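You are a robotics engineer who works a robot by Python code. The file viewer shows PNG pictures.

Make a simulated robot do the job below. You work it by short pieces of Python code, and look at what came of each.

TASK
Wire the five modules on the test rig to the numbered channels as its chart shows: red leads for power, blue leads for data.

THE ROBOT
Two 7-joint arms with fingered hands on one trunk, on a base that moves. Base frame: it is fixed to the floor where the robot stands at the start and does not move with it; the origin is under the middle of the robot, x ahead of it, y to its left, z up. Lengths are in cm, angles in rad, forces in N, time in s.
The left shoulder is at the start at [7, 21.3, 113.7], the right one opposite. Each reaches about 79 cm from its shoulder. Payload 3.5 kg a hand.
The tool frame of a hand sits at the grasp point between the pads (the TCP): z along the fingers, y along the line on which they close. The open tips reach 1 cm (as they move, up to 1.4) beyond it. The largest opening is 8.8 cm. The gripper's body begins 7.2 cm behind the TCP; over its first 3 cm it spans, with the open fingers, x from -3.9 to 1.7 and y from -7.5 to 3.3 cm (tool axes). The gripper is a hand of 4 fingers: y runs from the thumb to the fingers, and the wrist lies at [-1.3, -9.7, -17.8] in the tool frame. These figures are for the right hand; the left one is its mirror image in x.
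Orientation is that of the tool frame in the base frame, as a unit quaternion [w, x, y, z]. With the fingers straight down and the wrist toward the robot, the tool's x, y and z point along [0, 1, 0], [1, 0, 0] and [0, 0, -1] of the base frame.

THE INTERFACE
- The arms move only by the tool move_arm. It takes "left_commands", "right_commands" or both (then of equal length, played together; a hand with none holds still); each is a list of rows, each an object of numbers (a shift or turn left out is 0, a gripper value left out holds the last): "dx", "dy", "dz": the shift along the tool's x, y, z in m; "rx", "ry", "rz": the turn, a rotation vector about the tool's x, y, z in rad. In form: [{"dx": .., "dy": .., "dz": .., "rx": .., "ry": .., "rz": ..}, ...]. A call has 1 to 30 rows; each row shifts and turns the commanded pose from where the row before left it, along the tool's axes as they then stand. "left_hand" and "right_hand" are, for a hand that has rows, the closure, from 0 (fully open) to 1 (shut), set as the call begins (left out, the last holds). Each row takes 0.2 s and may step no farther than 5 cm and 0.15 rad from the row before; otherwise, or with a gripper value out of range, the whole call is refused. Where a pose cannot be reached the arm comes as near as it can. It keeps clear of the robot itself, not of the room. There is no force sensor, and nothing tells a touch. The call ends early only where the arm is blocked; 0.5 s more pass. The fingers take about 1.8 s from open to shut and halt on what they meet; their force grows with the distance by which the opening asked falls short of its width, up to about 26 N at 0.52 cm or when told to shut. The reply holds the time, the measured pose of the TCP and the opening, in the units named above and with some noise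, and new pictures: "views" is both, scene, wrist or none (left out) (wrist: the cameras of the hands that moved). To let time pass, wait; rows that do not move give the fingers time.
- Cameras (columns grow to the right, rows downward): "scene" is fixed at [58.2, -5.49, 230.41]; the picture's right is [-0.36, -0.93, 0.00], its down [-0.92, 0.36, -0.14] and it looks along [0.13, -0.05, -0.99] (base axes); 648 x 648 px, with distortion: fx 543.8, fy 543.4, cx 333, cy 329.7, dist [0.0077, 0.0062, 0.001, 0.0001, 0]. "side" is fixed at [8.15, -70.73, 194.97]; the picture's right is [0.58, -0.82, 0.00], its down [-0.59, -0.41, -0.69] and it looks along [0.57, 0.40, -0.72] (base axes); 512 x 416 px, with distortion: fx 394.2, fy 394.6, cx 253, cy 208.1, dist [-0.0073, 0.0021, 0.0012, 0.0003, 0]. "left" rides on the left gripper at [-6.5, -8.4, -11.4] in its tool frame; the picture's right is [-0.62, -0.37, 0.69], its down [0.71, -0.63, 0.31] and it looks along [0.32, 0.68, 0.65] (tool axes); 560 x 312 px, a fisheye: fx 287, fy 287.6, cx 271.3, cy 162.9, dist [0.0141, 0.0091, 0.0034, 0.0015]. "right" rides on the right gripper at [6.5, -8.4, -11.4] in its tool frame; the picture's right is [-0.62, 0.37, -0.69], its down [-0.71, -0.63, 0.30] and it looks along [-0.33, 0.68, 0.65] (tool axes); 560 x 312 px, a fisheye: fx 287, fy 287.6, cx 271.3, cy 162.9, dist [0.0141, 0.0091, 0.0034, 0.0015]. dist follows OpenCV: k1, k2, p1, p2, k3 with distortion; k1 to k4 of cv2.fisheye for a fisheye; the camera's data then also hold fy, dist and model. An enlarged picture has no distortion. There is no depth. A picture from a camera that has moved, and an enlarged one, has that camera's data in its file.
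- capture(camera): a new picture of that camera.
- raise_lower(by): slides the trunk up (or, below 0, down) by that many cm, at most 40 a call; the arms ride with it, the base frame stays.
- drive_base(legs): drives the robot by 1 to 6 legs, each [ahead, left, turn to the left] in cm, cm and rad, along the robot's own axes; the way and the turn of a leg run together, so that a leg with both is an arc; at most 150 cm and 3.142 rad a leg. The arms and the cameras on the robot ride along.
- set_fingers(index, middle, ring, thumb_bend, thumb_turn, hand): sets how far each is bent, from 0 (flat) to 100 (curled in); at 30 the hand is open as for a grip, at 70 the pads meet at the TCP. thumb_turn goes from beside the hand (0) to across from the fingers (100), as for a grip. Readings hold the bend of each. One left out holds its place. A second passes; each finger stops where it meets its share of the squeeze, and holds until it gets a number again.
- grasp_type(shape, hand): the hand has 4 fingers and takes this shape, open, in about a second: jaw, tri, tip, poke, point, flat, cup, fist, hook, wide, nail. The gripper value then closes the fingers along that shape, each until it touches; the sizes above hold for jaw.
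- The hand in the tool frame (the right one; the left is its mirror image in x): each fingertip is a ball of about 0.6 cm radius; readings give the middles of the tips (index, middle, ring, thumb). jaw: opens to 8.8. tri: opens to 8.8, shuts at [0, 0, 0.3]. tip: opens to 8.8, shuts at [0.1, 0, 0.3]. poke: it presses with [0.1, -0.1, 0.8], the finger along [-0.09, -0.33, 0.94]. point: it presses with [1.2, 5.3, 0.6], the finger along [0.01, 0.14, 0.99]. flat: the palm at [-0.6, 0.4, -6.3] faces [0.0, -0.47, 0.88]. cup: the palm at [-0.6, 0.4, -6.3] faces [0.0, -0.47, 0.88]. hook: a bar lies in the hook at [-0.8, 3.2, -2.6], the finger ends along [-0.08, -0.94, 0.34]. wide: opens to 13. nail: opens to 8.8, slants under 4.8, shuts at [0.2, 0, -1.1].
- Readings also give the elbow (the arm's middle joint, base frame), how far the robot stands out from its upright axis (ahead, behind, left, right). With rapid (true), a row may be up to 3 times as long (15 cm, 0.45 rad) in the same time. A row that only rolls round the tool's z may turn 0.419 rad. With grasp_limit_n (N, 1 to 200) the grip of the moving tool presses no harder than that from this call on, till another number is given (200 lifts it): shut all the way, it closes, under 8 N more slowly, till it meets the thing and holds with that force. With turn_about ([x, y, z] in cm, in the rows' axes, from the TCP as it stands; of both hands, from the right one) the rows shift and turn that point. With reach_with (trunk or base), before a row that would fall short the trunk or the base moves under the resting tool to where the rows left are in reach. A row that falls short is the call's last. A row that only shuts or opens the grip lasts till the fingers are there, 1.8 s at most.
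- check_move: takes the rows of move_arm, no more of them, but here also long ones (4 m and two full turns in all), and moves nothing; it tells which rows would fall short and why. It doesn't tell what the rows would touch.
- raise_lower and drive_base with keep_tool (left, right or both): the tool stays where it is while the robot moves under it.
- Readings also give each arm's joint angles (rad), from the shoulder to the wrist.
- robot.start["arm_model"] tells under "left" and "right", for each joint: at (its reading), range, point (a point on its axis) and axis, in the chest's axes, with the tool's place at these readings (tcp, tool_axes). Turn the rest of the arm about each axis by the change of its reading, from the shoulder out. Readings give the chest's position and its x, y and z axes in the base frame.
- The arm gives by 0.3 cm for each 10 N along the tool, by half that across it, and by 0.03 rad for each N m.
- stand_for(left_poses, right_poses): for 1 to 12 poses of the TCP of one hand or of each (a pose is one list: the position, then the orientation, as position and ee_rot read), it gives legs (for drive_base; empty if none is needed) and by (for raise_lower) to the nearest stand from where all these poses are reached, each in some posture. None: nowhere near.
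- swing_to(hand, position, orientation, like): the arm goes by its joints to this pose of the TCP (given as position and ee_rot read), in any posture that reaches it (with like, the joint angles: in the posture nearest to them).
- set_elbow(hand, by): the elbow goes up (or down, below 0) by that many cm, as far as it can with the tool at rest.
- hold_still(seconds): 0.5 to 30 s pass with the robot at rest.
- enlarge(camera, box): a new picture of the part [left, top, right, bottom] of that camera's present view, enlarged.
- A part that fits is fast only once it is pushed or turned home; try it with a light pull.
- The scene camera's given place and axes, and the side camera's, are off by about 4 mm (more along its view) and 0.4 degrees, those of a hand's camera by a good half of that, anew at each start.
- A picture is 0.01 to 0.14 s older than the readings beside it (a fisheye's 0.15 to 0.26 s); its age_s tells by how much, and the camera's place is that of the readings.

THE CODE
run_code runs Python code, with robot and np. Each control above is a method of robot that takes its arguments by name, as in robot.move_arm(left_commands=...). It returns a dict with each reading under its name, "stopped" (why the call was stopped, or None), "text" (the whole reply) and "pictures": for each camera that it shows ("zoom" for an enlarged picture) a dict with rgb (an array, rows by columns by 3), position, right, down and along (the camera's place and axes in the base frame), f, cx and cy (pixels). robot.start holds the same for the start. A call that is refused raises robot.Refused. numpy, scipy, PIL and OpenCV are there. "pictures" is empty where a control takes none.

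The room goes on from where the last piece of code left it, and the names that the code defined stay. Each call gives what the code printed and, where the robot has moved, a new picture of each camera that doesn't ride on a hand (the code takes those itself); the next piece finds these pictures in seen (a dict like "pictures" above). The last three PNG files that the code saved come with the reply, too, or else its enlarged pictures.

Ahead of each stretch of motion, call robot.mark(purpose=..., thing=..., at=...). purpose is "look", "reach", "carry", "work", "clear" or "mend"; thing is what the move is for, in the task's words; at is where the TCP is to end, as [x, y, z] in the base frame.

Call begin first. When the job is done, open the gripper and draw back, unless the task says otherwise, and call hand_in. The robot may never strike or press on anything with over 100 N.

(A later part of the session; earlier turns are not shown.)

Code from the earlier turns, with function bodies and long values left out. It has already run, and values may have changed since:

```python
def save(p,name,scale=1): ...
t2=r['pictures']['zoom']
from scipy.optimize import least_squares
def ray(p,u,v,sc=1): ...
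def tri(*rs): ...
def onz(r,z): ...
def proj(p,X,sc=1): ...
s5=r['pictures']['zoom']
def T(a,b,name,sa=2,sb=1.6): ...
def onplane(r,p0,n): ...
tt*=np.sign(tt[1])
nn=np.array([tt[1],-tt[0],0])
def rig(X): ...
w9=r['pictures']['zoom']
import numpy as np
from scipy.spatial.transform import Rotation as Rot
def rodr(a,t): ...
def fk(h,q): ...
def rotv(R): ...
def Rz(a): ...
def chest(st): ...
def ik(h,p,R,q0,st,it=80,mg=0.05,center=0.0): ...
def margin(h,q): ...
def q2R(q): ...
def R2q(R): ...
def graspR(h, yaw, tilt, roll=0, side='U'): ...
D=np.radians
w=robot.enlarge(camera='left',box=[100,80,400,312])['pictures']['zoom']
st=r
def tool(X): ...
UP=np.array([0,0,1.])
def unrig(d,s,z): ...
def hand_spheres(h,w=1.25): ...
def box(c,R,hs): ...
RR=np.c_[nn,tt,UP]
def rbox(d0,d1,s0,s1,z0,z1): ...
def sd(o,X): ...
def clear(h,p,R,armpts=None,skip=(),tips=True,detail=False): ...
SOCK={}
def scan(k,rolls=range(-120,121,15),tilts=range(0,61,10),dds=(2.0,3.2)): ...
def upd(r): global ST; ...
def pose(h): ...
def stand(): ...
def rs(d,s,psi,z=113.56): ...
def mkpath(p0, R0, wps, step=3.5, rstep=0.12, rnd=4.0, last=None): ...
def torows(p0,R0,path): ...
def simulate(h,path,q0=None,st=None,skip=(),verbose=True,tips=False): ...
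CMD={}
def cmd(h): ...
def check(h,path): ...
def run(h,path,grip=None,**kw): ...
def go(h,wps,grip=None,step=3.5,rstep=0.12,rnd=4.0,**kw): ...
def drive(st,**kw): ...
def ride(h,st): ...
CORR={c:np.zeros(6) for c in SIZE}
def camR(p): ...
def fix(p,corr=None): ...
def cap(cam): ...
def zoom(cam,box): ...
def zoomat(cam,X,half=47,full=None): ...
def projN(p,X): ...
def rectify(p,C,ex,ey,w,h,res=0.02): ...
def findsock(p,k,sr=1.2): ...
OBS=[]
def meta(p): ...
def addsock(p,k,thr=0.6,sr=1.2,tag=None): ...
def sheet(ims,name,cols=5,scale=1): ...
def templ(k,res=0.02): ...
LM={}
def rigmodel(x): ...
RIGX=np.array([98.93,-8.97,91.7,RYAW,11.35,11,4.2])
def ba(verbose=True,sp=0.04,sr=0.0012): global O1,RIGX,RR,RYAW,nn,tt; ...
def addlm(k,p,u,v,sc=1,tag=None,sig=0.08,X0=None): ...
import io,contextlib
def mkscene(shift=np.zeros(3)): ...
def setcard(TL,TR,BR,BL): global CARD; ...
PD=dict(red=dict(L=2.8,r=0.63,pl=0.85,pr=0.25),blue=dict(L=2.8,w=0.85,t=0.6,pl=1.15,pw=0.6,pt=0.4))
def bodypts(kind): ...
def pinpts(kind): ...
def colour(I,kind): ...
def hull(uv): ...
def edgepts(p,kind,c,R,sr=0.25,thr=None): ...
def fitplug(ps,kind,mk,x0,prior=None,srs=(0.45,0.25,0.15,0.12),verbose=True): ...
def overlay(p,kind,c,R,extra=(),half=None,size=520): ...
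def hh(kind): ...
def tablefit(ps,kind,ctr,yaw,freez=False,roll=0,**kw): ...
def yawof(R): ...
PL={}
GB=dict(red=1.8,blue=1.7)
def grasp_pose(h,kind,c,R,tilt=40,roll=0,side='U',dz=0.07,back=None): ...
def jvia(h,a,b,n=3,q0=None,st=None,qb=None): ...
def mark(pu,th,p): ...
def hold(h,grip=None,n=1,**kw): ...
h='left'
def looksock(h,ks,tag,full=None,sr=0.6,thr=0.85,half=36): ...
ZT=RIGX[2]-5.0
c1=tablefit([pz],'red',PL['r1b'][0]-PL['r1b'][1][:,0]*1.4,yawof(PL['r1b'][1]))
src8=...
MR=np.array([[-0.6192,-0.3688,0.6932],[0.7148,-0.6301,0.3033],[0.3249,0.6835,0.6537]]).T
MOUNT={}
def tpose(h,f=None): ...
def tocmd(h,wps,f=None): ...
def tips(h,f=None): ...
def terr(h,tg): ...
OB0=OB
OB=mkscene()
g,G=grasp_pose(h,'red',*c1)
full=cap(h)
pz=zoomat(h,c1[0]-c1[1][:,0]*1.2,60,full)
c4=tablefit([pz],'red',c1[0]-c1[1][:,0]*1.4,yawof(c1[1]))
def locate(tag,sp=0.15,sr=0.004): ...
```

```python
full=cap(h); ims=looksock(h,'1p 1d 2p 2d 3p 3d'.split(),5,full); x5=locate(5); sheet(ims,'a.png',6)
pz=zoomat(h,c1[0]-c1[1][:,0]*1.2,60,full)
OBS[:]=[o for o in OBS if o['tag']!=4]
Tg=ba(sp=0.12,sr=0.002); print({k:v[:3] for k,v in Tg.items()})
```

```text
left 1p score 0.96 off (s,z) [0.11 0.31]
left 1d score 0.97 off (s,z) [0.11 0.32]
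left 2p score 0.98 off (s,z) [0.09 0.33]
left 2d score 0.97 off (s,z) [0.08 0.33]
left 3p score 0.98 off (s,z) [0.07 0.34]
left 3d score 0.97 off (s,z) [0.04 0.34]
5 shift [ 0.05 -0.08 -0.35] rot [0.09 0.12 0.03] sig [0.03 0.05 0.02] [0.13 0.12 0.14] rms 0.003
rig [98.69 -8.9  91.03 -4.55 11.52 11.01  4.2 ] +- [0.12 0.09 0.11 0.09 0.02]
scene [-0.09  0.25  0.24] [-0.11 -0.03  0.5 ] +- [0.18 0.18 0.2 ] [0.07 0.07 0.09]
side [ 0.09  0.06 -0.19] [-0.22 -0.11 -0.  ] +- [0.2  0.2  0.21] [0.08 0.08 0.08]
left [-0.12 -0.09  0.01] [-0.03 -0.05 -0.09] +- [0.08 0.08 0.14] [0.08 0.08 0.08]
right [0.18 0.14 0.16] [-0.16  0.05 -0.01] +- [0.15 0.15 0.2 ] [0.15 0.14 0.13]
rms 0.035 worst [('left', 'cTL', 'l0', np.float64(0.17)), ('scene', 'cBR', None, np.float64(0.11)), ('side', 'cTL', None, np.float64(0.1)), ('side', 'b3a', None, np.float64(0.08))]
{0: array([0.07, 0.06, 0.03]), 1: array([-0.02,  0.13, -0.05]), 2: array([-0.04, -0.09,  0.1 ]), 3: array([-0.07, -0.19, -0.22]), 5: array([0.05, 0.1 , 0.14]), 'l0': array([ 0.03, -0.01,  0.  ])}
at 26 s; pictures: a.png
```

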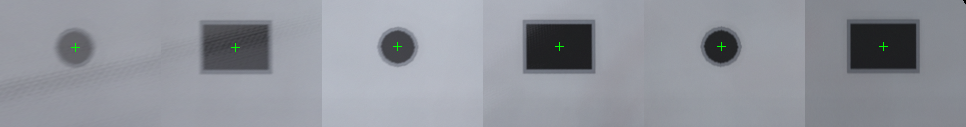

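```python
def fix(p,corr=None):
    c=CORR[p['cam']]+p.get('dx',0) if corr is None else corr; R=camR(p); U,_,Vt=np.linalg.svd(R); R=U@Vt; R2=R@Rot.from_rotvec(c[3:]).as_matrix()
    q=dict(p); q['position']=np.array(p['position'])+R@c[:3]; q['right'],q['down'],q['along']=R2.T; return q
ZT=RIGX[2]-5.0
x5=locate(5); pz['dx']=x5; full['dx']=x5
for ps in ([pz],[pz,t2],[pz,t2,s5],[t2,s5]): c4=tablefit(ps,'red',c1[0]-c1[1][:,0]*1.4,yawof(c1[1]),freez=True)
c4=tablefit([pz,t2],'red',c1[0]-c1[1][:,0]*1.4,yawof(c1[1]),freez=True)
def tpose(h,f=None):
    f=f or cap(h); R=camR(f); U,_,Vt=np.linalg.svd(R); R=U@Vt; pos=np.array(f['position'])
    if 'dx' in f:
        q=fix(f); c=CORR[h]; R=camR(q)@Rot.from_rotvec(c[3:]).as_matrix().T; pos=q['position']-R@c[:3]
    Rt=R@MOUNT[h][1].T; return pos-Rt@MOUNT[h][0],Rt
print(ZT,[t for t in tips(h,full)],tpose(h,full)[0],CMD[h][0])
print('tips in plug frame',[c4[1].T@(t-c4[0]) for t in tips(h,full)])
sheet([overlay(pz,'red',*c4,extra=tips(h,full),size=800,half=3.0)],'b.png')
```

```text
5 shift [ 0.05  0.   -0.17] rot [0.01 0.06 0.01] sig [0.03 0.05 0.02] [0.13 0.12 0.14] rms 0.003
fit n [74] med|r| 0.004 inl 1.00
red centre [ 91.87 -25.63  86.81] yaw -22.5 pitch -2.9
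fit n [73, 72] med|r| 0.007 inl 1.00
red centre [ 91.94 -25.56  86.66] yaw -20.8 pitch -0.2
fit n [73, 72, 37] med|r| 0.007 inl 1.00
red centre [ 91.94 -25.56  86.67] yaw -20.8 pitch 0.1
fit n [72, 50] med|r| 0.006 inl 1.00
red centre [ 91.92 -25.55  86.75] yaw -20.7 pitch 0.4
fit n [73, 72] med|r| 0.007 inl 1.00
red centre [ 91.94 -25.56  86.66] yaw -20.8 pitch -0.2
86.03033010265962 [array([ 92.09, -23.93,  86.62]), array([ 90.75, -27.34,  86.71])] [ 91.3  -25.51  86.87] [ 91.3  -25.47  87.09]
tips in plug frame [array([-1.84,  1.57, -0.05]), array([-1.88, -2.09,  0.05])]
at 26 s; pictures: b.png
```

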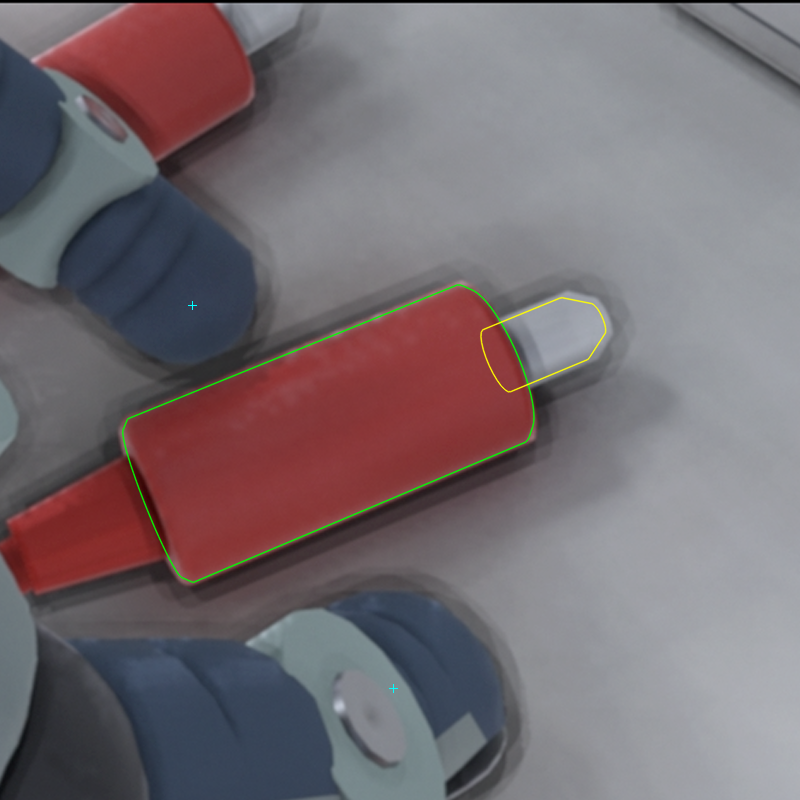

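```python
PD['red'].update(pr=0.275,pl=0.88)
p0,R0=cmd(h); CMD[h]=(p0+R0[:,1]*0.15+UP*0.03,R0)
r=upd(robot.move_arm(left_commands=torows(p0,R0,[CMD[h]])+[{}]*3,left_hand=1.0,grasp_limit_n=200)); print(r['left_opening'],r['left_fingertips'],r['time'])
r=upd(robot.hold_still(seconds=0.5)); print(r['left_opening'],r['left_fingertips'])
full=cap(h); pz=zoomat(h,c1[0]-c1[1][:,0]*1.2,50,full)
def handfit(h,kind,pz,c0,R0,verbose=True,sy=0.03,free=False):
    # pose of the plug in the tool frame; c0,R0 = first guess in the tool frame
    pt,Rt=tpose(h,pz); ft=np.array(ST[h+'_fingertips'])[[0,3]]; mid=ft.mean(0); ax=ft[0]-ft[1]; ax/=np.linalg.norm(ax)
    m0=c0-R0[:,0]*GB[kind]
    def loc(x):
        R=R0@Rot.from_rotvec(x[3:]).as_matrix(); return m0+R0@x[:3]+R[:,0]*GB[kind],R
    def mk(x): c,R=loc(x); return pt+Rt@c,Rt@R
    def prior(x):
        c,R=loc(x); q=R.T@(mid-c); a=R.T@ax
        return np.array([(q[1]-YOFF[h])/(0.5 if free else sy),q[2]/0.4,a[0]/(0.2 if free else 0.03),(x[3]/0.001 if kind=='red' else a[2]/(0.2 if free else 0.03)),x[4]/0.3])*0.5
    x=fitplug([pz],kind,mk,np.zeros(6),prior,verbose=verbose); c,R=loc(x); Rw=Rt@R
    if verbose: print('in hand: pinch at',R.T@(mid-c),'tip(tool)',c+R[:,0]*PD[kind]['pl'],'axis(tool)',R[:,0].round(3),'tilt %.1f'%np.degrees(np.arctan2(R[2,0],abs(R[0,0]))),'yaw %.1f'%np.degrees(np.arcsin(R[1,0])),'roll %.1f'%np.degrees(np.arcsin((R.T@ax)[2])))
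    return (c,R),mk(x)
YOFF={'left':0.0,'right':0.0}
def nominal(h,kind,tilt=40,roll=0,side='U'):
    G=graspR(h,0,D(tilt),D(roll),side); R=G.T
    if kind=='red': R=graspR(h,0,D(tilt),0,side).T
    mid=np.array(ST[h+'_fingertips'])[[0,3]].mean(0); return mid+R[:,0]*GB[kind],R
IH,W_=handfit(h,'red',pz,*nominal(h,'red')); handfit(h,'red',pz,*IH,free=True)
sheet([overlay(pz,'red',*W_,extra=tips(h,full),size=800,half=3.0)],'b.png')
```

```text
1.13 [[-0.1, 1.11, 0.31], [0.69, -0.3, -3.95], [2.11, -0.6, -4.75], [0.06, -1.17, 0.14]] 27.0
1.11 [[-0.11, 0.71, 0.15], [0.7, -0.29, -4.14], [2.04, -0.6, -4.89], [-0.04, -0.95, 0.11]]
fit n [54] med|r| 0.005 inl 0.86
in hand: pinch at [-1.79  0.09  0.2 ] tip(tool) [-2.07 -0.36  1.9 ] axis(tool) [-0.8  -0.06  0.6 ] tilt 37.2 yaw -3.4 roll 0.4
fit n [54] med|r| 0.005 inl 0.86
in hand: pinch at [-1.78  0.1   0.18] tip(tool) [-2.08 -0.38  1.87] axis(tool) [-0.8  -0.06  0.6 ] tilt 37.0 yaw -3.5 roll 0.4
at 28 s; pictures: scene, side, b.png
```

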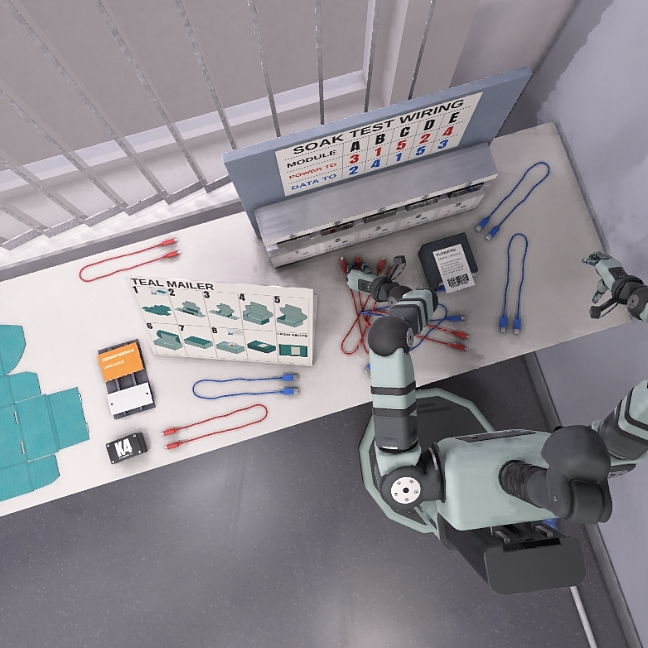

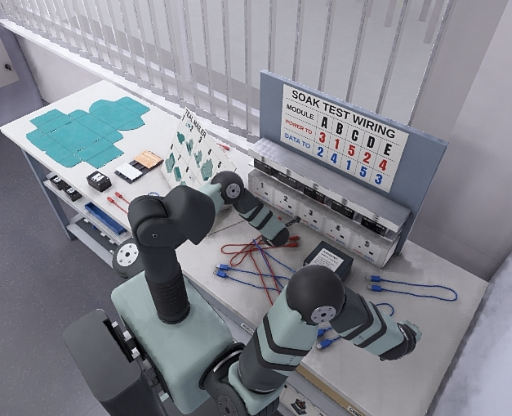

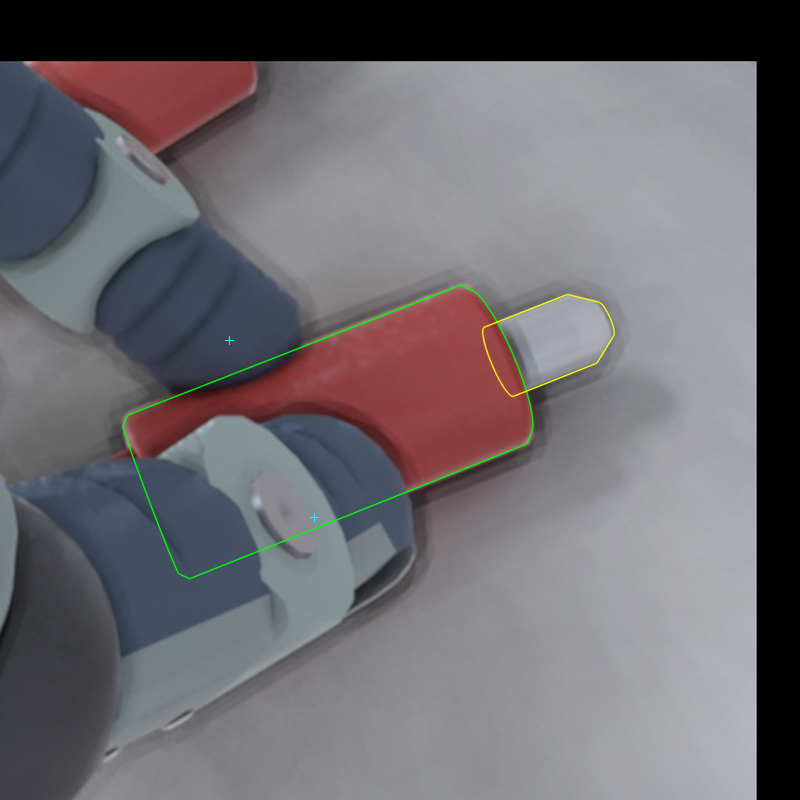

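```python
ims=looksock(h,'1p 1d 2p 2d 3p 3d'.split(),6,full); x6=locate(6); pz['dx']=x6; full['dx']=x6
import itertools
for L,r_,in itertools.product((2.78,2.8,2.83),(0.63,0.64,0.65)):
    PD['red'].update(L=L,r=r_)
    with contextlib.redirect_stdout(io.StringIO()) as f:
        IH,W_=handfit(h,'red',pz,*nominal(h,'red'),free=True)
    c,R=W_; print(L,r_,'ctr',c-R[:,0]*1.4,'yaw %.1f pitch %.1f'%(np.degrees(yawof(R)),np.degrees(np.arcsin(R[2,0]))),f.getvalue().split('tip(')[0].replace('\n',' '))
PD['red'].update(L=2.8,r=0.63); sheet(ims,'a.png',6)
```

```text
left 1p score 0.95 off (s,z) [-0.03  0.18]
left 1d score 0.97 off (s,z) [-0.02  0.18]
left 2p score 0.98 off (s,z) [-0.02  0.18]
left 2d score 0.97 off (s,z) [-0.01  0.18]
left 3p score 0.98 off (s,z) [-0.01  0.17]
left 3d score 0.97 off (s,z) [-0.01  0.18]
6 shift [ 0.01  0.   -0.17] rot [0.02 0.07 0.03] sig [0.03 0.05 0.02] [0.13 0.12 0.14] rms 0.002
2.78 0.63 ctr [ 91.76 -25.8   86.84] yaw -23.7 pitch 3.0 fit n [54] med|r| 0.004 inl 0.86 in hand: pinch at [-1.78  0.11  0.16] 
2.78 0.64 ctr [ 91.8  -25.76  86.74] yaw -22.3 pitch 1.2 fit n [53] med|r| 0.004 inl 0.84 in hand: pinch at [-1.8   0.07  0.24] 
2.78 0.65 ctr [ 91.84 -25.72  86.65] yaw -21.0 pitch -0.4 fit n [54] med|r| 0.007 inl 0.85 in hand: pinch at [-1.82  0.03  0.32] 
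2.8 0.63 ctr [ 91.77 -25.79  86.81] yaw -23.8 pitch 3.0 fit n [54] med|r| 0.005 inl 0.86 in hand: pinch at [-1.78  0.1   0.18] 
2.8 0.64 ctr [ 91.83 -25.74  86.7 ] yaw -22.5 pitch 1.4 fit n [54] med|r| 0.003 inl 0.85 in hand: pinch at [-1.81  0.03  0.29] 
2.8 0.65 ctr [ 91.87 -25.69  86.6 ] yaw -21.3 pitch 0.1 fit n [54] med|r| 0.006 inl 0.86 in hand: pinch at [-1.84 -0.01  0.38] 
2.83 0.63 ctr [ 91.82 -25.76  86.74] yaw -25.0 pitch 4.9 fit n [54] med|r| 0.006 inl 0.86 in hand: pinch at [-1.8   0.04  0.27] 
2.83 0.64 ctr [ 91.86 -25.71  86.64] yaw -23.3 pitch 2.5 fit n [54] med|r| 0.003 inl 0.85 in hand: pinch at [-1.83 -0.01  0.36] 
2.83 0.65 ctr [ 91.92 -25.65  86.51] yaw -22.6 pitch 1.5 fit n [55] med|r| 0.003 inl 0.85 in hand: pinch at [-1.86 -0.08  0.48]
at 28 s; pictures: a.png
```

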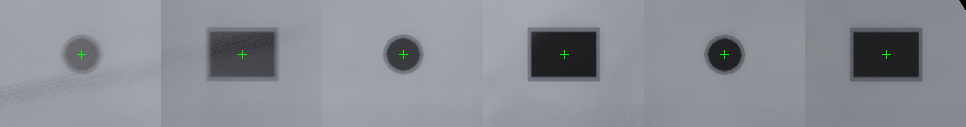

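```python
src9='''
PD['red'].update(L=2.79,r=0.648)
def seatR(kind,roll=0):
    return rodr(nn,D(roll))@RR
def handfor(h,kind,IH,k,gap,roll=0,pitch=0,yaw=0,off=(0,0)):
    # hand pose that puts the plug's tip gap cm in front of socket k
    c,R=IH
    if kind=='red':
        y=np.array([0,1.,0])*np.sign(R[1,1]); y=y-R[:,0]*(y@R[:,0]); y/=np.linalg.norm(y); R=np.c_[R[:,0],y,np.cross(R[:,0],y)]
    W=Rz(D(yaw))@rodr(tt,D(pitch))@seatR(kind,roll); G=W@R.T; tip=SOCK[k]-nn*gap+tt*off[0]+UP*off[1]
    return tip-G@(c+R[:,0]*PD[kind]['pl']),G
TAG=[10]
def settle(s=0.5): return upd(robot.hold_still(seconds=s))
def near(k,n=8):
    return sorted(SOCK,key=lambda j:np.linalg.norm(SOCK[j]-SOCK[k]))
FILLED=set()
def locatecam(h,full,ks=None,thr=0.88,show=None):
    TAG[0]+=1; tag=TAG[0]
    ks=ks or [k for k in SOCK if k not in FILLED and np.linalg.norm(SOCK[k]-full['position'])<38]
    with contextlib.redirect_stdout(io.StringIO()): ims=looksock(h,ks,tag,full,thr=thr)
    got=[o['k'] for o in OBS if o['tag']==tag]; print('sockets used',got)
    if show and ims: sheet(ims,show,6)
    full['dx']=locate(tag) if got else np.zeros(6); full['tag']=tag; return full['dx']
def sockline(k):
    if k[1]=='p': a=np.linspace(0,2*np.pi,30); return SOCK[k]+0.38*(np.cos(a)[:,None]*tt+np.sin(a)[:,None]*UP)
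    return np.array([SOCK[k]+tt*0.72*a+UP*0.52*b for a,b in ((1,1),(1,-1),(-1,-1),(-1,1),(1,1))])
def measure(h,kind,k,IH,name='a.png',ks=None,half=3.2):
    full=cap(h); locatecam(h,full,ks); pt,Rt=tpose(h,full); c=pt+Rt@IH[0]; R=Rt@IH[1]
    pz=zoomat(h,c-R[:,0]*0.6,58,full); pz['dx']=full['dx']
    IH2,W=handfit(h,kind,pz,*IH); c,R=W; tip=c+R[:,0]*PD[kind]['pl']; e=RR.T@(tip-SOCK[k]); a=RR.T@R
    print('tip vs',k,': depth %.2f left %.2f up %.2f'%tuple(e),'| yaw %.1f pitch %.1f roll %.1f'%(np.degrees(np.arcsin(a[1,0])),np.degrees(np.arcsin(a[2,0])),np.degrees(np.arcsin(a[2,1]))),'| face gap %.2f'%(-nn@(c-SOCK[k])))
    I=overlay(pz,kind,c,R,extra=[sockline(k),SOCK[k]]+tips(h,full),size=640,half=half)
    if name: sheet([I],name)
    return dict(IH=IH2,W=W,full=full,pz=pz,I=I,e=e)
'''
exec(src9)
IH,W_=handfit(h,'red',pz,*nominal(h,'red'))
pt,Rt=tpose(h,full); tg=handfor(h,'red',IH,'3p',0.6)
wps=tocmd(h,[(pt+UP*2.0,Rt),(tg[0]-nn*1.5,tg[1]),tg],full); p0,R0=cmd(h); path=mkpath(p0,R0,wps,step=2.0,rnd=1.5)
simulate(h,path); print(check(h,path))
mark('carry','red lead into channel 3 POWER',tg[0]); r=run(h,path); settle()
M=measure(h,'red','3p',IH); save(M['full'],'b.png',1.6)
```

```text
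fit n [54] med|r| 0.007 inl 0.86
in hand: pinch at [-1.83  0.01  0.34] tip(tool) [-1.93 -0.18  2.13] axis(tool) [-0.77 -0.02  0.64] tilt 40.0 yaw -1.1 roll 0.5
left 6 rows; worst clr (2.12, 'table', 0) min margin 0.09 max err 0.00 q [ 1.89 -0.31  0.4   1.05  1.26 -0.22  1.66] elbow [ 63.17 -29.09 119.88]
every row is in reach
left 
left t=29.5 at [ 93.52 -30.29  91.55] err [0.02 0.1  0.03] rot err deg [-0.28  0.23 -0.17] open 0.0
sockets used ['1p', '1d', '2p', '3p', '3d', 'Cd']
11 shift [ 0.07  0.01 -0.28] rot [0.05 0.18 0.03] sig [0.02 0.02 0.01] [0.04 0.06 0.07] rms 0.003
fit n [] med|r| 0.000 inl 1.00
in hand: pinch at [-2.47  0.    0.  ] tip(tool) [-2.66  0.04  1.35] axis(tool) [-0.76  0.13  0.64] tilt 40.0 yaw 7.5 roll 15.2
tip vs 3p : depth -0.43 left 0.22 up 1.05 | yaw 8.4 pitch -0.7 roll 0.2 | face gap 1.30
at 30 s; pictures: scene, side, a.png, b.png
```

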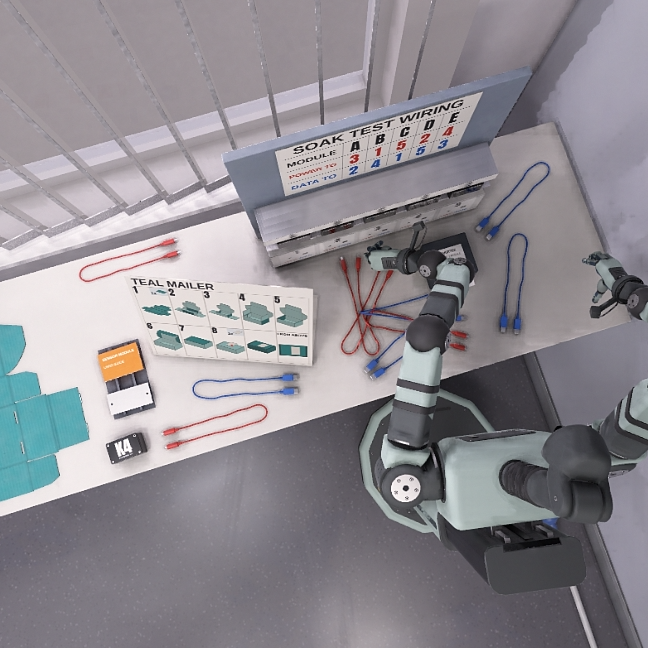

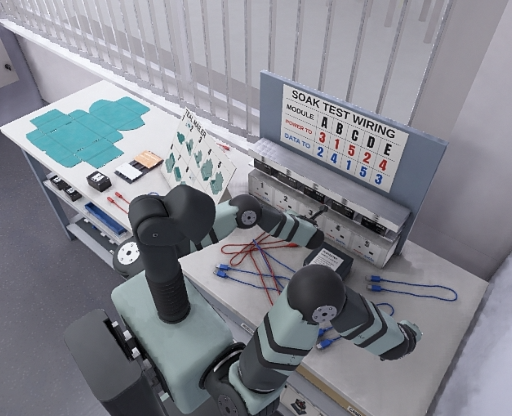

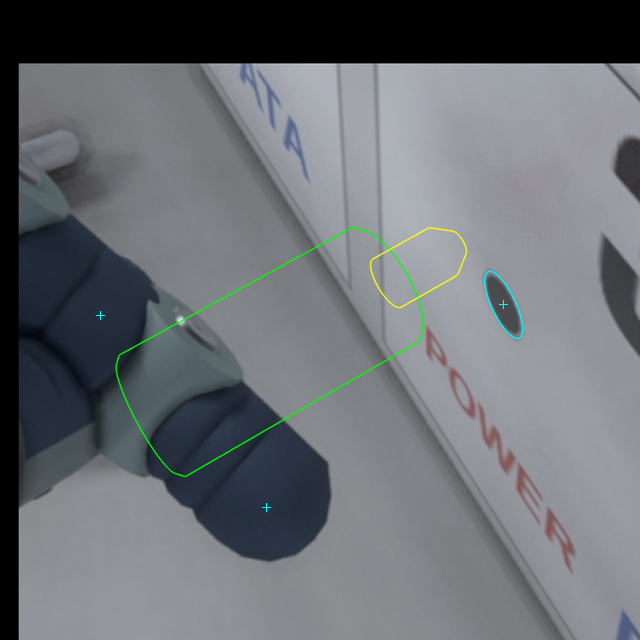

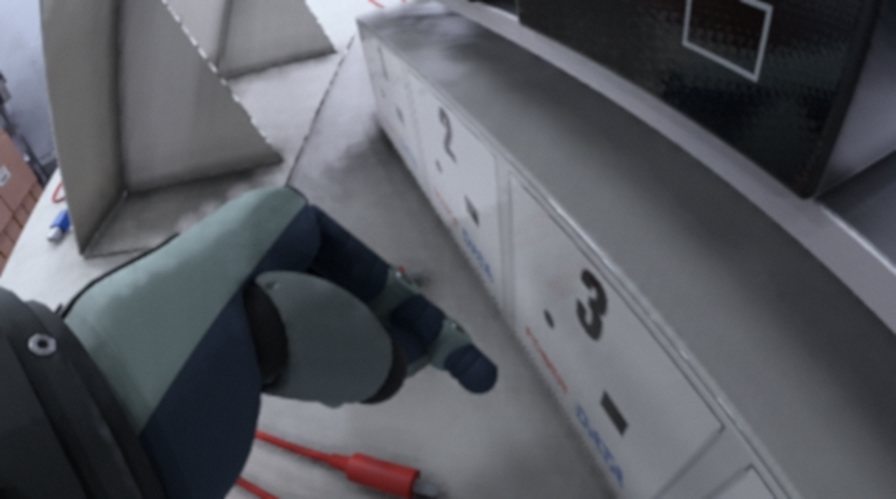

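```python
print(ST['text'])
ta=zoom('scene',[320,230,428,338]); save(ta,'a.png',1.4)
sa=zoom('side',[240,190,325,260]); save(sa,'b.png',1.8)
wa=zoom('left',[120,120,340,312]); save(wa,'c.png',1.4)
```

```text
time: 30.0
left_position: [93.41, -30.21, 91.53]
left_ee_rot: [0.337, 0.03, 0.941, -0.01]
left_opening: 0.0
left_shape: tip
left_bend: [80.0, 96.0, 100.0, 86.0, 100.0]
left_fingertips: [[-0.56, -2.02, -0.99], [0.78, 0.18, -4.36], [2.1, -0.41, -5.25], [0.34, 1.23, -0.58]]
left_joint angles: [1.888, -0.255, 0.503, 1.065, 1.323, -0.133, 1.628]
left_elbow: [63.88, -27.99, 120.18]
right_position: [63.76, -74.55, 100.58]
right_ee_rot: [-0.002, 0.789, 0.615, 0.0]
right_opening: 8.75
right_shape: jaw
right_bend: [30.0, 30.0, 30.0, 30.0, 97.0]
right_fingertips: [[0.55, 4.92, 0.17], [-0.88, 5.06, 0.27], [-2.32, 5.12, 0.01], [0.01, -4.97, 0.12]]
right_joint angles: [2.777, 0.021, -0.571, 2.199, -0.466, -0.007, -0.34]
right_elbow: [40.78, -59.26, 140.09]
trunk travel left (down, up): [-70.0, 14.0]
robot x, y, heading: [27.1, -31.9, -0.242]
stands out: [65.0, 26.5, 27.7, 38.9]
chest position: [27.59, -31.84, 113.79]
chest axes: [[0.9698, -0.2439, -0.0034], [0.2439, 0.9698, 0.001], [0.003, -0.0017, 1.0]]
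at 30 s; pictures: a.png, b.png, c.png
```

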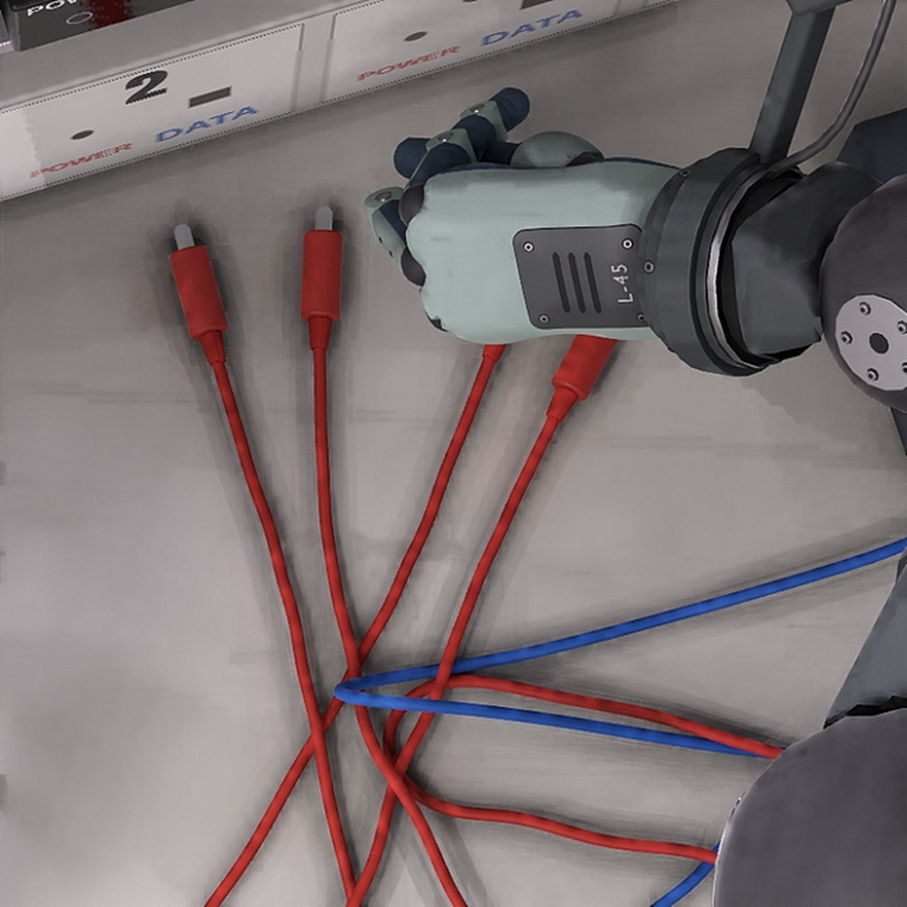

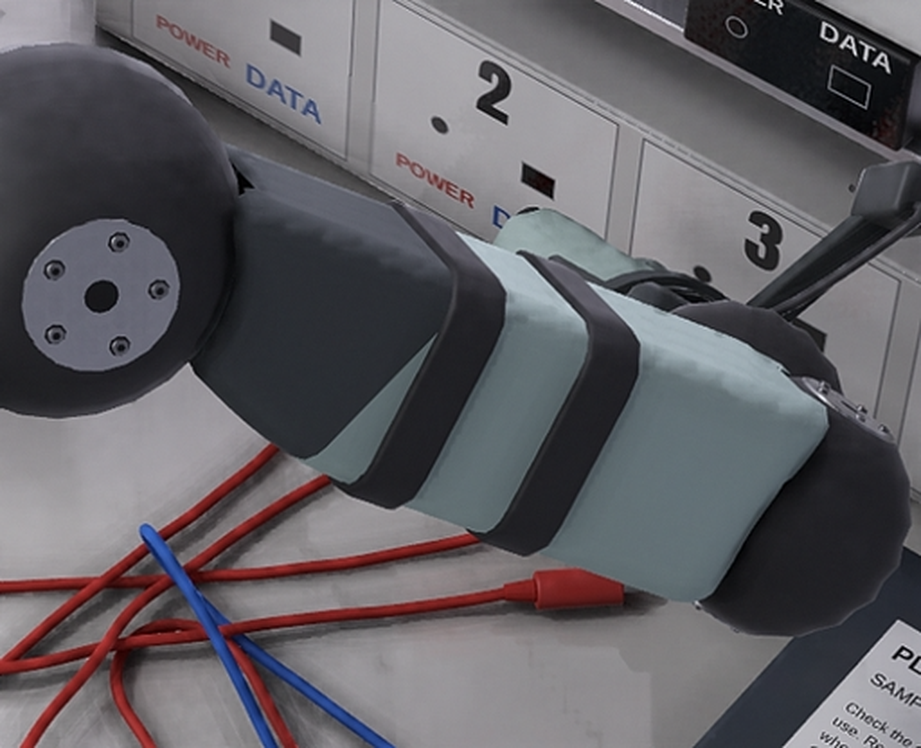

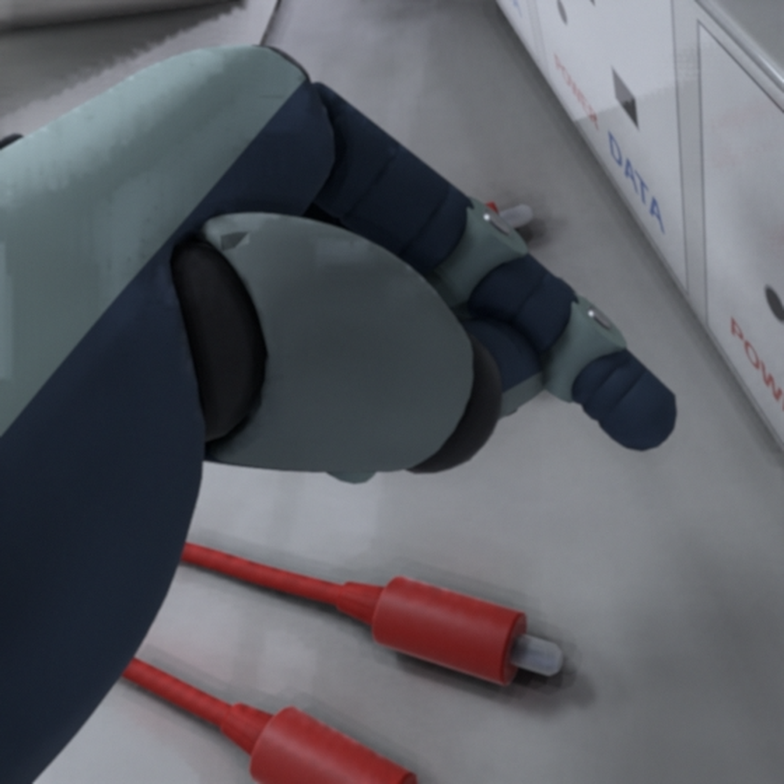

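```python
OBS[:]=[o for o in OBS if o['tag'] not in (3,6)]
Tg=ba(sp=0.12,sr=0.002); ZT=RIGX[2]-5.0; print({k:v[:3] for k,v in Tg.items()})
c1=tablefit([ta],'red',c4[0]-c4[1][:,0]*1.4,yawof(c4[1]))
g,G=grasp_pose(h,'red',*c1,dz=-0.1)
f=M['full']; f['dx']=locate(f['tag']); pt,Rt=tpose(h,f); print('cmd-true',CMD[h][0]-pt)
p0,R0=cmd(h); wps=tocmd(h,[(g+UP*3.0,G),(g,G)],f); path=mkpath(p0,R0,wps,step=1.6,rnd=1.2)
mark('mend','red lead for module A power, first plug',g)
hold(h,0.73); r=run(h,path,grip=0.73); r=settle(); print(r['left_fingertips'])
def lookgrasp(h,kind,c,R,name='a.png',ks=None,loc=True):
    full=cap(h)
    if loc: locatecam(h,full,ks)
    pz=zoomat(h,c-R[:,0]*1.2,58,full); pz['dx']=full.get('dx',0)
    W=tablefit([pz],kind,c-R[:,0]*PD[kind]['L']/2,yawof(R)); T=tips(h,full); print('tips in plug frame',[W[1].T@(t-W[0]) for t in T])
    I=overlay(pz,kind,*W,extra=T,size=640,half=3.2)
    if name: sheet([I],name)
    return dict(W=W,full=full,pz=pz,I=I)
L_=lookgrasp(h,'red',*c1)
```

```text
rig [98.66 -8.88 91.13 -4.55 11.51 11.    4.2 ] +- [0.11 0.08 0.1  0.09 0.02]
scene [-0.11  0.28  0.21] [-0.1  -0.02  0.5 ] +- [0.18 0.18 0.2 ] [0.07 0.07 0.09]
side [ 0.06  0.05 -0.19] [-0.2  -0.11 -0.01] +- [0.2 0.2 0.2] [0.08 0.08 0.08]
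left [-0.12 -0.02  0.08] [-0.03 -0.08 -0.07] +- [0.07 0.07 0.13] [0.08 0.08 0.08]
right [0.19 0.12 0.13] [-0.14  0.07 -0.01] +- [0.15 0.14 0.19] [0.14 0.14 0.13]
rms 0.034 worst [('left', 'cTL', 'l0', np.float64(0.15)), ('scene', 'cBR', None, np.float64(0.1)), ('side', 'b3a', None, np.float64(0.09)), ('right', 'cBR', 0, np.float64(0.09))]
{0: array([0.08, 0.05, 0.02]), 1: array([-0.07,  0.09, -0.17]), 11: array([0.03, 0.03, 0.11]), 2: array([-0.04, -0.06,  0.05]), 5: array([ 0.01, -0.04,  0.03]), 'l0': array([ 0.02, -0.04, -0.02])}
fit n [72] med|r| 0.018 inl 1.00
red centre [ 91.79 -25.75  86.78] yaw -24.1 pitch 0.0
11 shift [ 0.06  0.05 -0.1 ] rot [0.04 0.15 0.03] sig [0.02 0.02 0.01] [0.04 0.06 0.07] rms 0.003
cmd-true [-0.12  0.02 -0.09]
open 2.33 tips [-0.01, 1.89, 0.32] [0.03, -1.72, 0.22] None
left t=32.7 at [ 91.06 -25.41  87.08] err [-0.08  0.09  0.28] rot err deg [-0.22  0.15  0.15] open 2.35
[[-0.03, 1.82, 0.37], [0.72, -0.26, -4.05], [2.12, -0.6, -4.69], [-0.09, -1.8, 0.11]]
sockets used ['1p', '1d', '2p', '2d', '3p', '3d']
12 shift [ 0.08 -0.21  0.08] rot [ 0.01 -0.07 -0.04] sig [0.03 0.05 0.02] [0.14 0.12 0.13] rms 0.002
fit n [74] med|r| 0.007 inl 1.00
red centre [ 91.8  -25.76  86.78] yaw -23.9 pitch 0.0
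tips in plug frame [array([-1.83,  1.84, -0.04]), array([-1.95, -1.78,  0.19])]
at 33 s; pictures: scene, side, a.png
```

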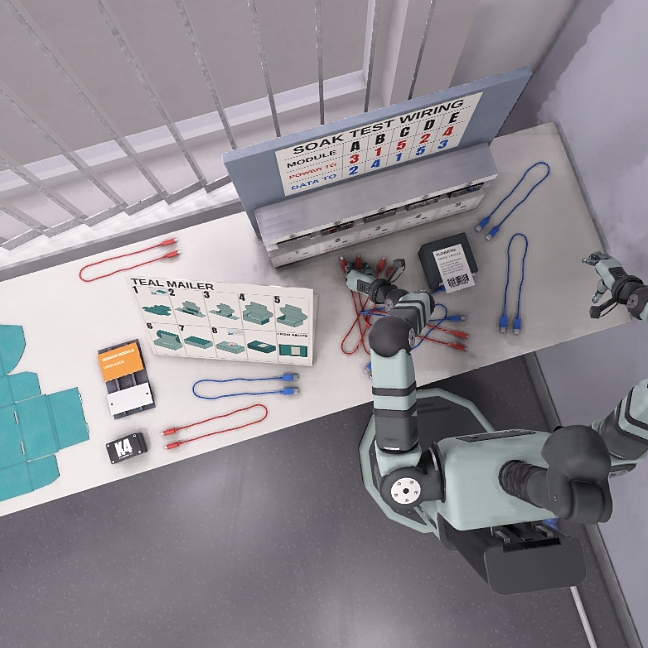

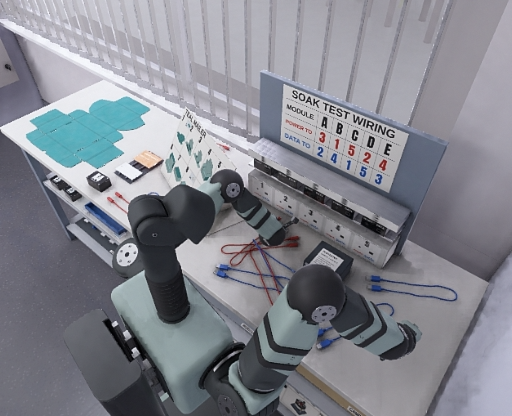

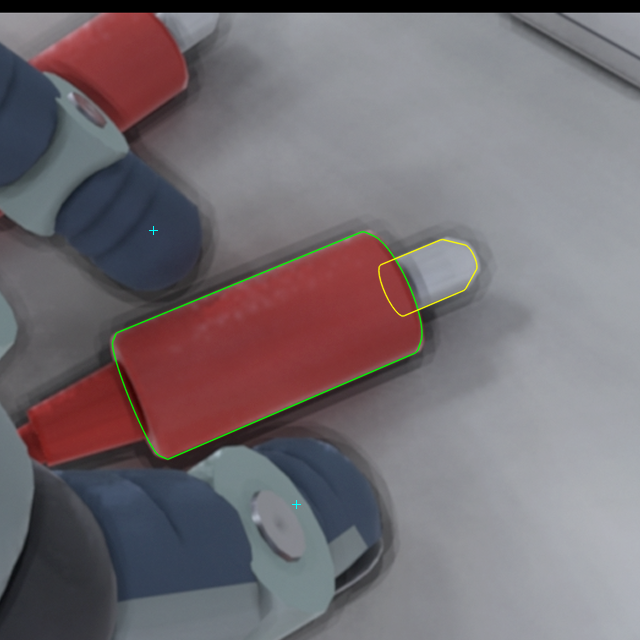

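```python
p0,R0=cmd(h); CMD[h]=(p0+UP*0.17,R0)
r=upd(robot.move_arm(left_commands=torows(p0,R0,[CMD[h]])+[{}]*3,left_hand=1.0,grasp_limit_n=6)); print(r['time'],r['left_opening'],r['left_fingertips'][0],r['left_fingertips'][3],r['left_bend'])
for i in range(2):
    r=settle(); print(r['time'],r['left_opening'],r['left_fingertips'][0],r['left_fingertips'][3],r['left_bend'])
L_=lookgrasp(h,'red',*c1)
```

```text
34.6 0.93 [-0.05, 0.89, 0.31] [0.08, -1.15, 0.24] [66.0, 95.0, 98.0, 65.0, 100.0]
35.4 0.83 [-0.11, 0.88, 0.46] [0.08, -1.15, 0.24] [66.0, 97.0, 99.0, 65.0, 100.0]
35.9 0.83 [-0.11, 0.88, 0.46] [0.08, -1.15, 0.24] [66.0, 97.0, 99.0, 65.0, 100.0]
sockets used ['1p', '1d', '2p', '2d', '3p', '3d']
13 shift [ 0.03 -0.06  0.02] rot [ 0.05 -0.03  0.04] sig [0.03 0.05 0.02] [0.14 0.12 0.13] rms 0.003
fit n [56] med|r| 0.006 inl 1.00
red centre [ 91.64 -25.97  86.78] yaw -25.2 pitch 0.0
tips in plug frame [array([-1.72,  1.12, -0.  ]), array([-1.97, -0.92,  0.04])]
at 36 s; pictures: scene, side, a.png
```

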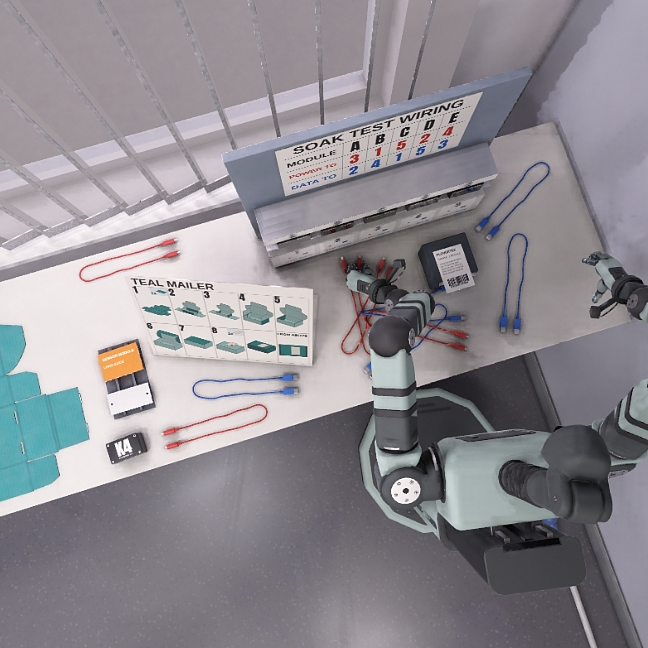

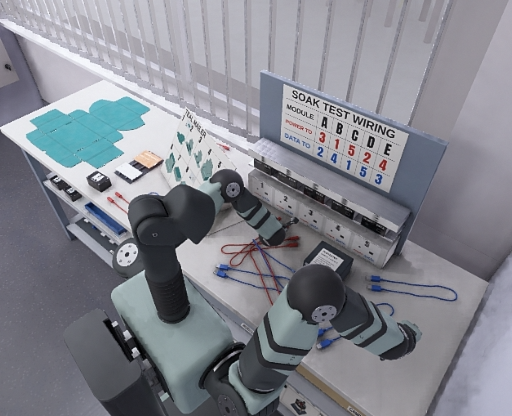

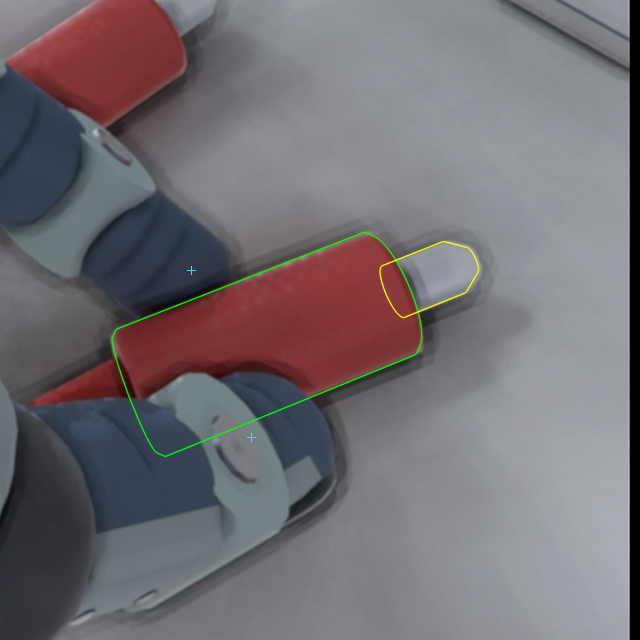

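```python
p0,R0=cmd(h); mark('carry','red lead into channel 3 POWER',p0+UP*1.6)
r=run(h,[(p0+UP*d,R0) for d in (0.4,1.0,1.6)]); print(r['time'],r['left_opening'],r['left_fingertips'][0],r['left_fingertips'][3],r['left_bend'])
r=settle(); print(r['time'],r['left_opening'],r['left_fingertips'][0],r['left_fingertips'][3],r['left_bend'])
M=measure(h,'red','3p',nominal(h,'red'))
```

```text
left t=37.0 at [ 90.88 -25.28  88.67] err [-0.26  0.22  0.1 ] rot err deg [-0.22  0.15  0.15] open 0.83
37.0 0.83 [-0.11, 0.88, 0.46] [0.08, -1.15, 0.24] [66.0, 97.0, 99.0, 65.0, 100.0]
37.5 0.84 [-0.11, 0.88, 0.46] [-0.1, -1.3, 0.12] [66.0, 97.0, 99.0, 64.0, 100.0]
sockets used ['1p', '1d', '2p', '2d', '3p', '3d']
14 shift [ 0.11 -0.15  0.08] rot [ 0.02 -0.09 -0.1 ] sig [0.04 0.05 0.02] [0.14 0.12 0.13] rms 0.005
fit n [56] med|r| 0.006 inl 0.98
in hand: pinch at [-1.88 -0.01  0.18] tip(tool) [-2.14 -0.13  2.17] axis(tool) [-0.78  0.03  0.63] tilt 38.9 yaw 1.5 roll -6.7
tip vs 3p : depth -3.43 left 3.77 up -2.70 | yaw -17.8 pitch 1.4 roll 0.1 | face gap 4.27
at 37 s; pictures: scene, side, a.png
```

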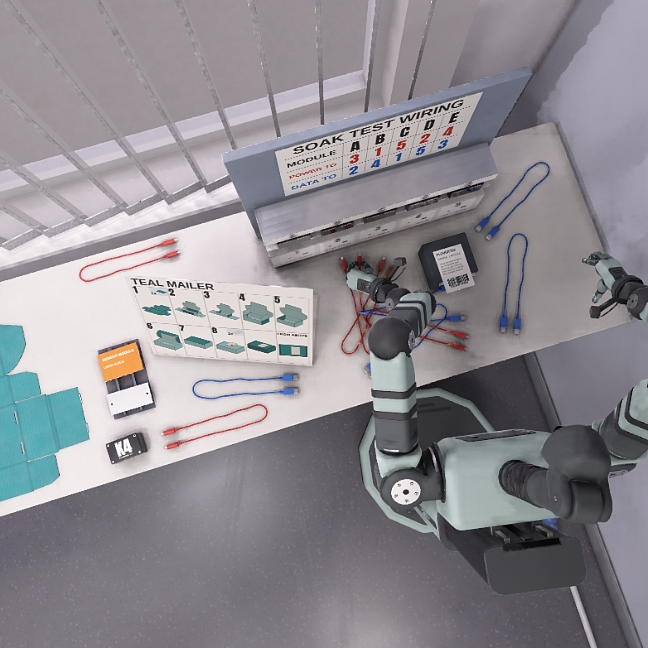

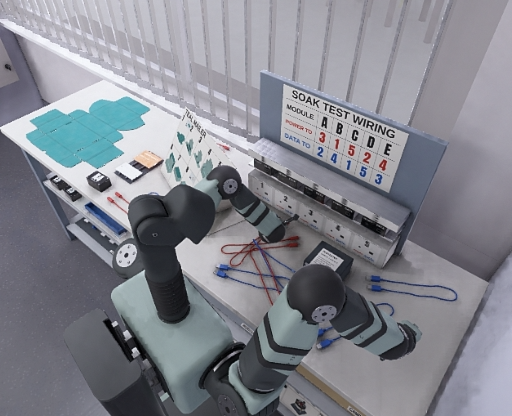

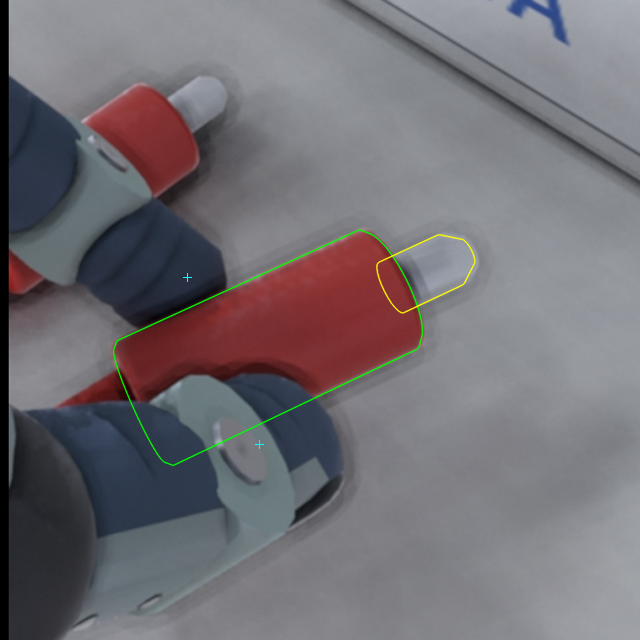

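```python
def handfit(h,kind,pz,c0,R0,verbose=True,free=False,srs=(0.45,0.25,0.15,0.12)):
    pt,Rt=tpose(h,pz); ft=np.array(ST[h+'_fingertips'])[[0,3]]; mid=np.array([0,ft[:,1].mean(),0.28]); ax=np.array([0,1.,0])
    m0=c0-R0[:,0]*GB[kind]
    def loc(x):
        R=R0@Rot.from_rotvec(x[3:]).as_matrix(); return m0+R0@x[:3]+R[:,0]*GB[kind],R
    def mk(x): c,R=loc(x); return pt+Rt@c,Rt@R
    def prior(x):
        c,R=loc(x); q=R.T@(mid-c); a=R.T@ax
        return np.array([(q[1]-YOFF[h])/(0.5 if free else 0.08),q[2]/0.4,a[0]/(0.2 if free else 0.04),(x[3]/0.001 if kind=='red' else a[2]/(0.2 if free else 0.05)),x[4]/0.3])
    x=fitplug([pz],kind,mk,np.zeros(6),prior,verbose=verbose,srs=srs); c,R=loc(x)
    if verbose: print('in hand: pinch at',R.T@(mid-c),'tip(tool)',c+R[:,0]*PD[kind]['pl'],'tilt %.1f'%np.degrees(np.arctan2(R[2,0],abs(R[0,0]))),'yaw %.1f'%np.degrees(np.arcsin(R[1,0])),'roll %.1f'%np.degrees(np.arcsin((R.T@ax)[2])))
    return (c,R),mk(x)
IH,W_=handfit(h,'red',M['pz'],*M['IH'])
tg=handfor(h,'red',IH,'3p',0.5); pt,Rt=tpose(h,M['full'])
wps=tocmd(h,[(tg[0]-nn*1.5,tg[1]),tg],M['full']); p0,R0=cmd(h); path=mkpath(p0,R0,wps,step=1.6,rnd=1.5)
mark('carry','red lead into channel 3 POWER',tg[0]); r=run(h,path); settle()
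M=measure(h,'red','3p',IH,name=None)
ta=zoomat('scene',SOCK['3p'],54); sheet([M['I'],overlay(ta,'red',*M['W'],extra=[sockline('3p')],size=640)],'a.png')
```

```text
fit n [56] med|r| 0.006 inl 1.00
in hand: pinch at [-1.97 -0.01  0.13] tip(tool) [-2.14 -0.13  2.17] tilt 38.8 yaw 1.5 roll -0.0
left t=39.0 at [ 93.31 -30.31  91.63] err [-0.17  0.07  0.28] rot err deg [-0.09  0.04 -0.04] open 0.83
sockets used ['1p', '1d', '2p', '2d', '3p', '3d']
15 shift [-0.01 -0.04  0.11] rot [-0.26 -0.   -0.17] sig [0.05 0.04 0.03] [0.1  0.14 0.15] rms 0.008
fit n [] med|r| 0.000 inl 1.00
in hand: pinch at [-1.97  0.    0.  ] tip(tool) [-2.23 -0.14  2.07] tilt 38.8 yaw -0.0 roll -0.0
tip vs 3p : depth -0.53 left -0.02 up 0.21 | yaw -1.7 pitch 0.1 roll 0.0 | face gap 1.41
at 42 s; pictures: scene, side, a.png
```

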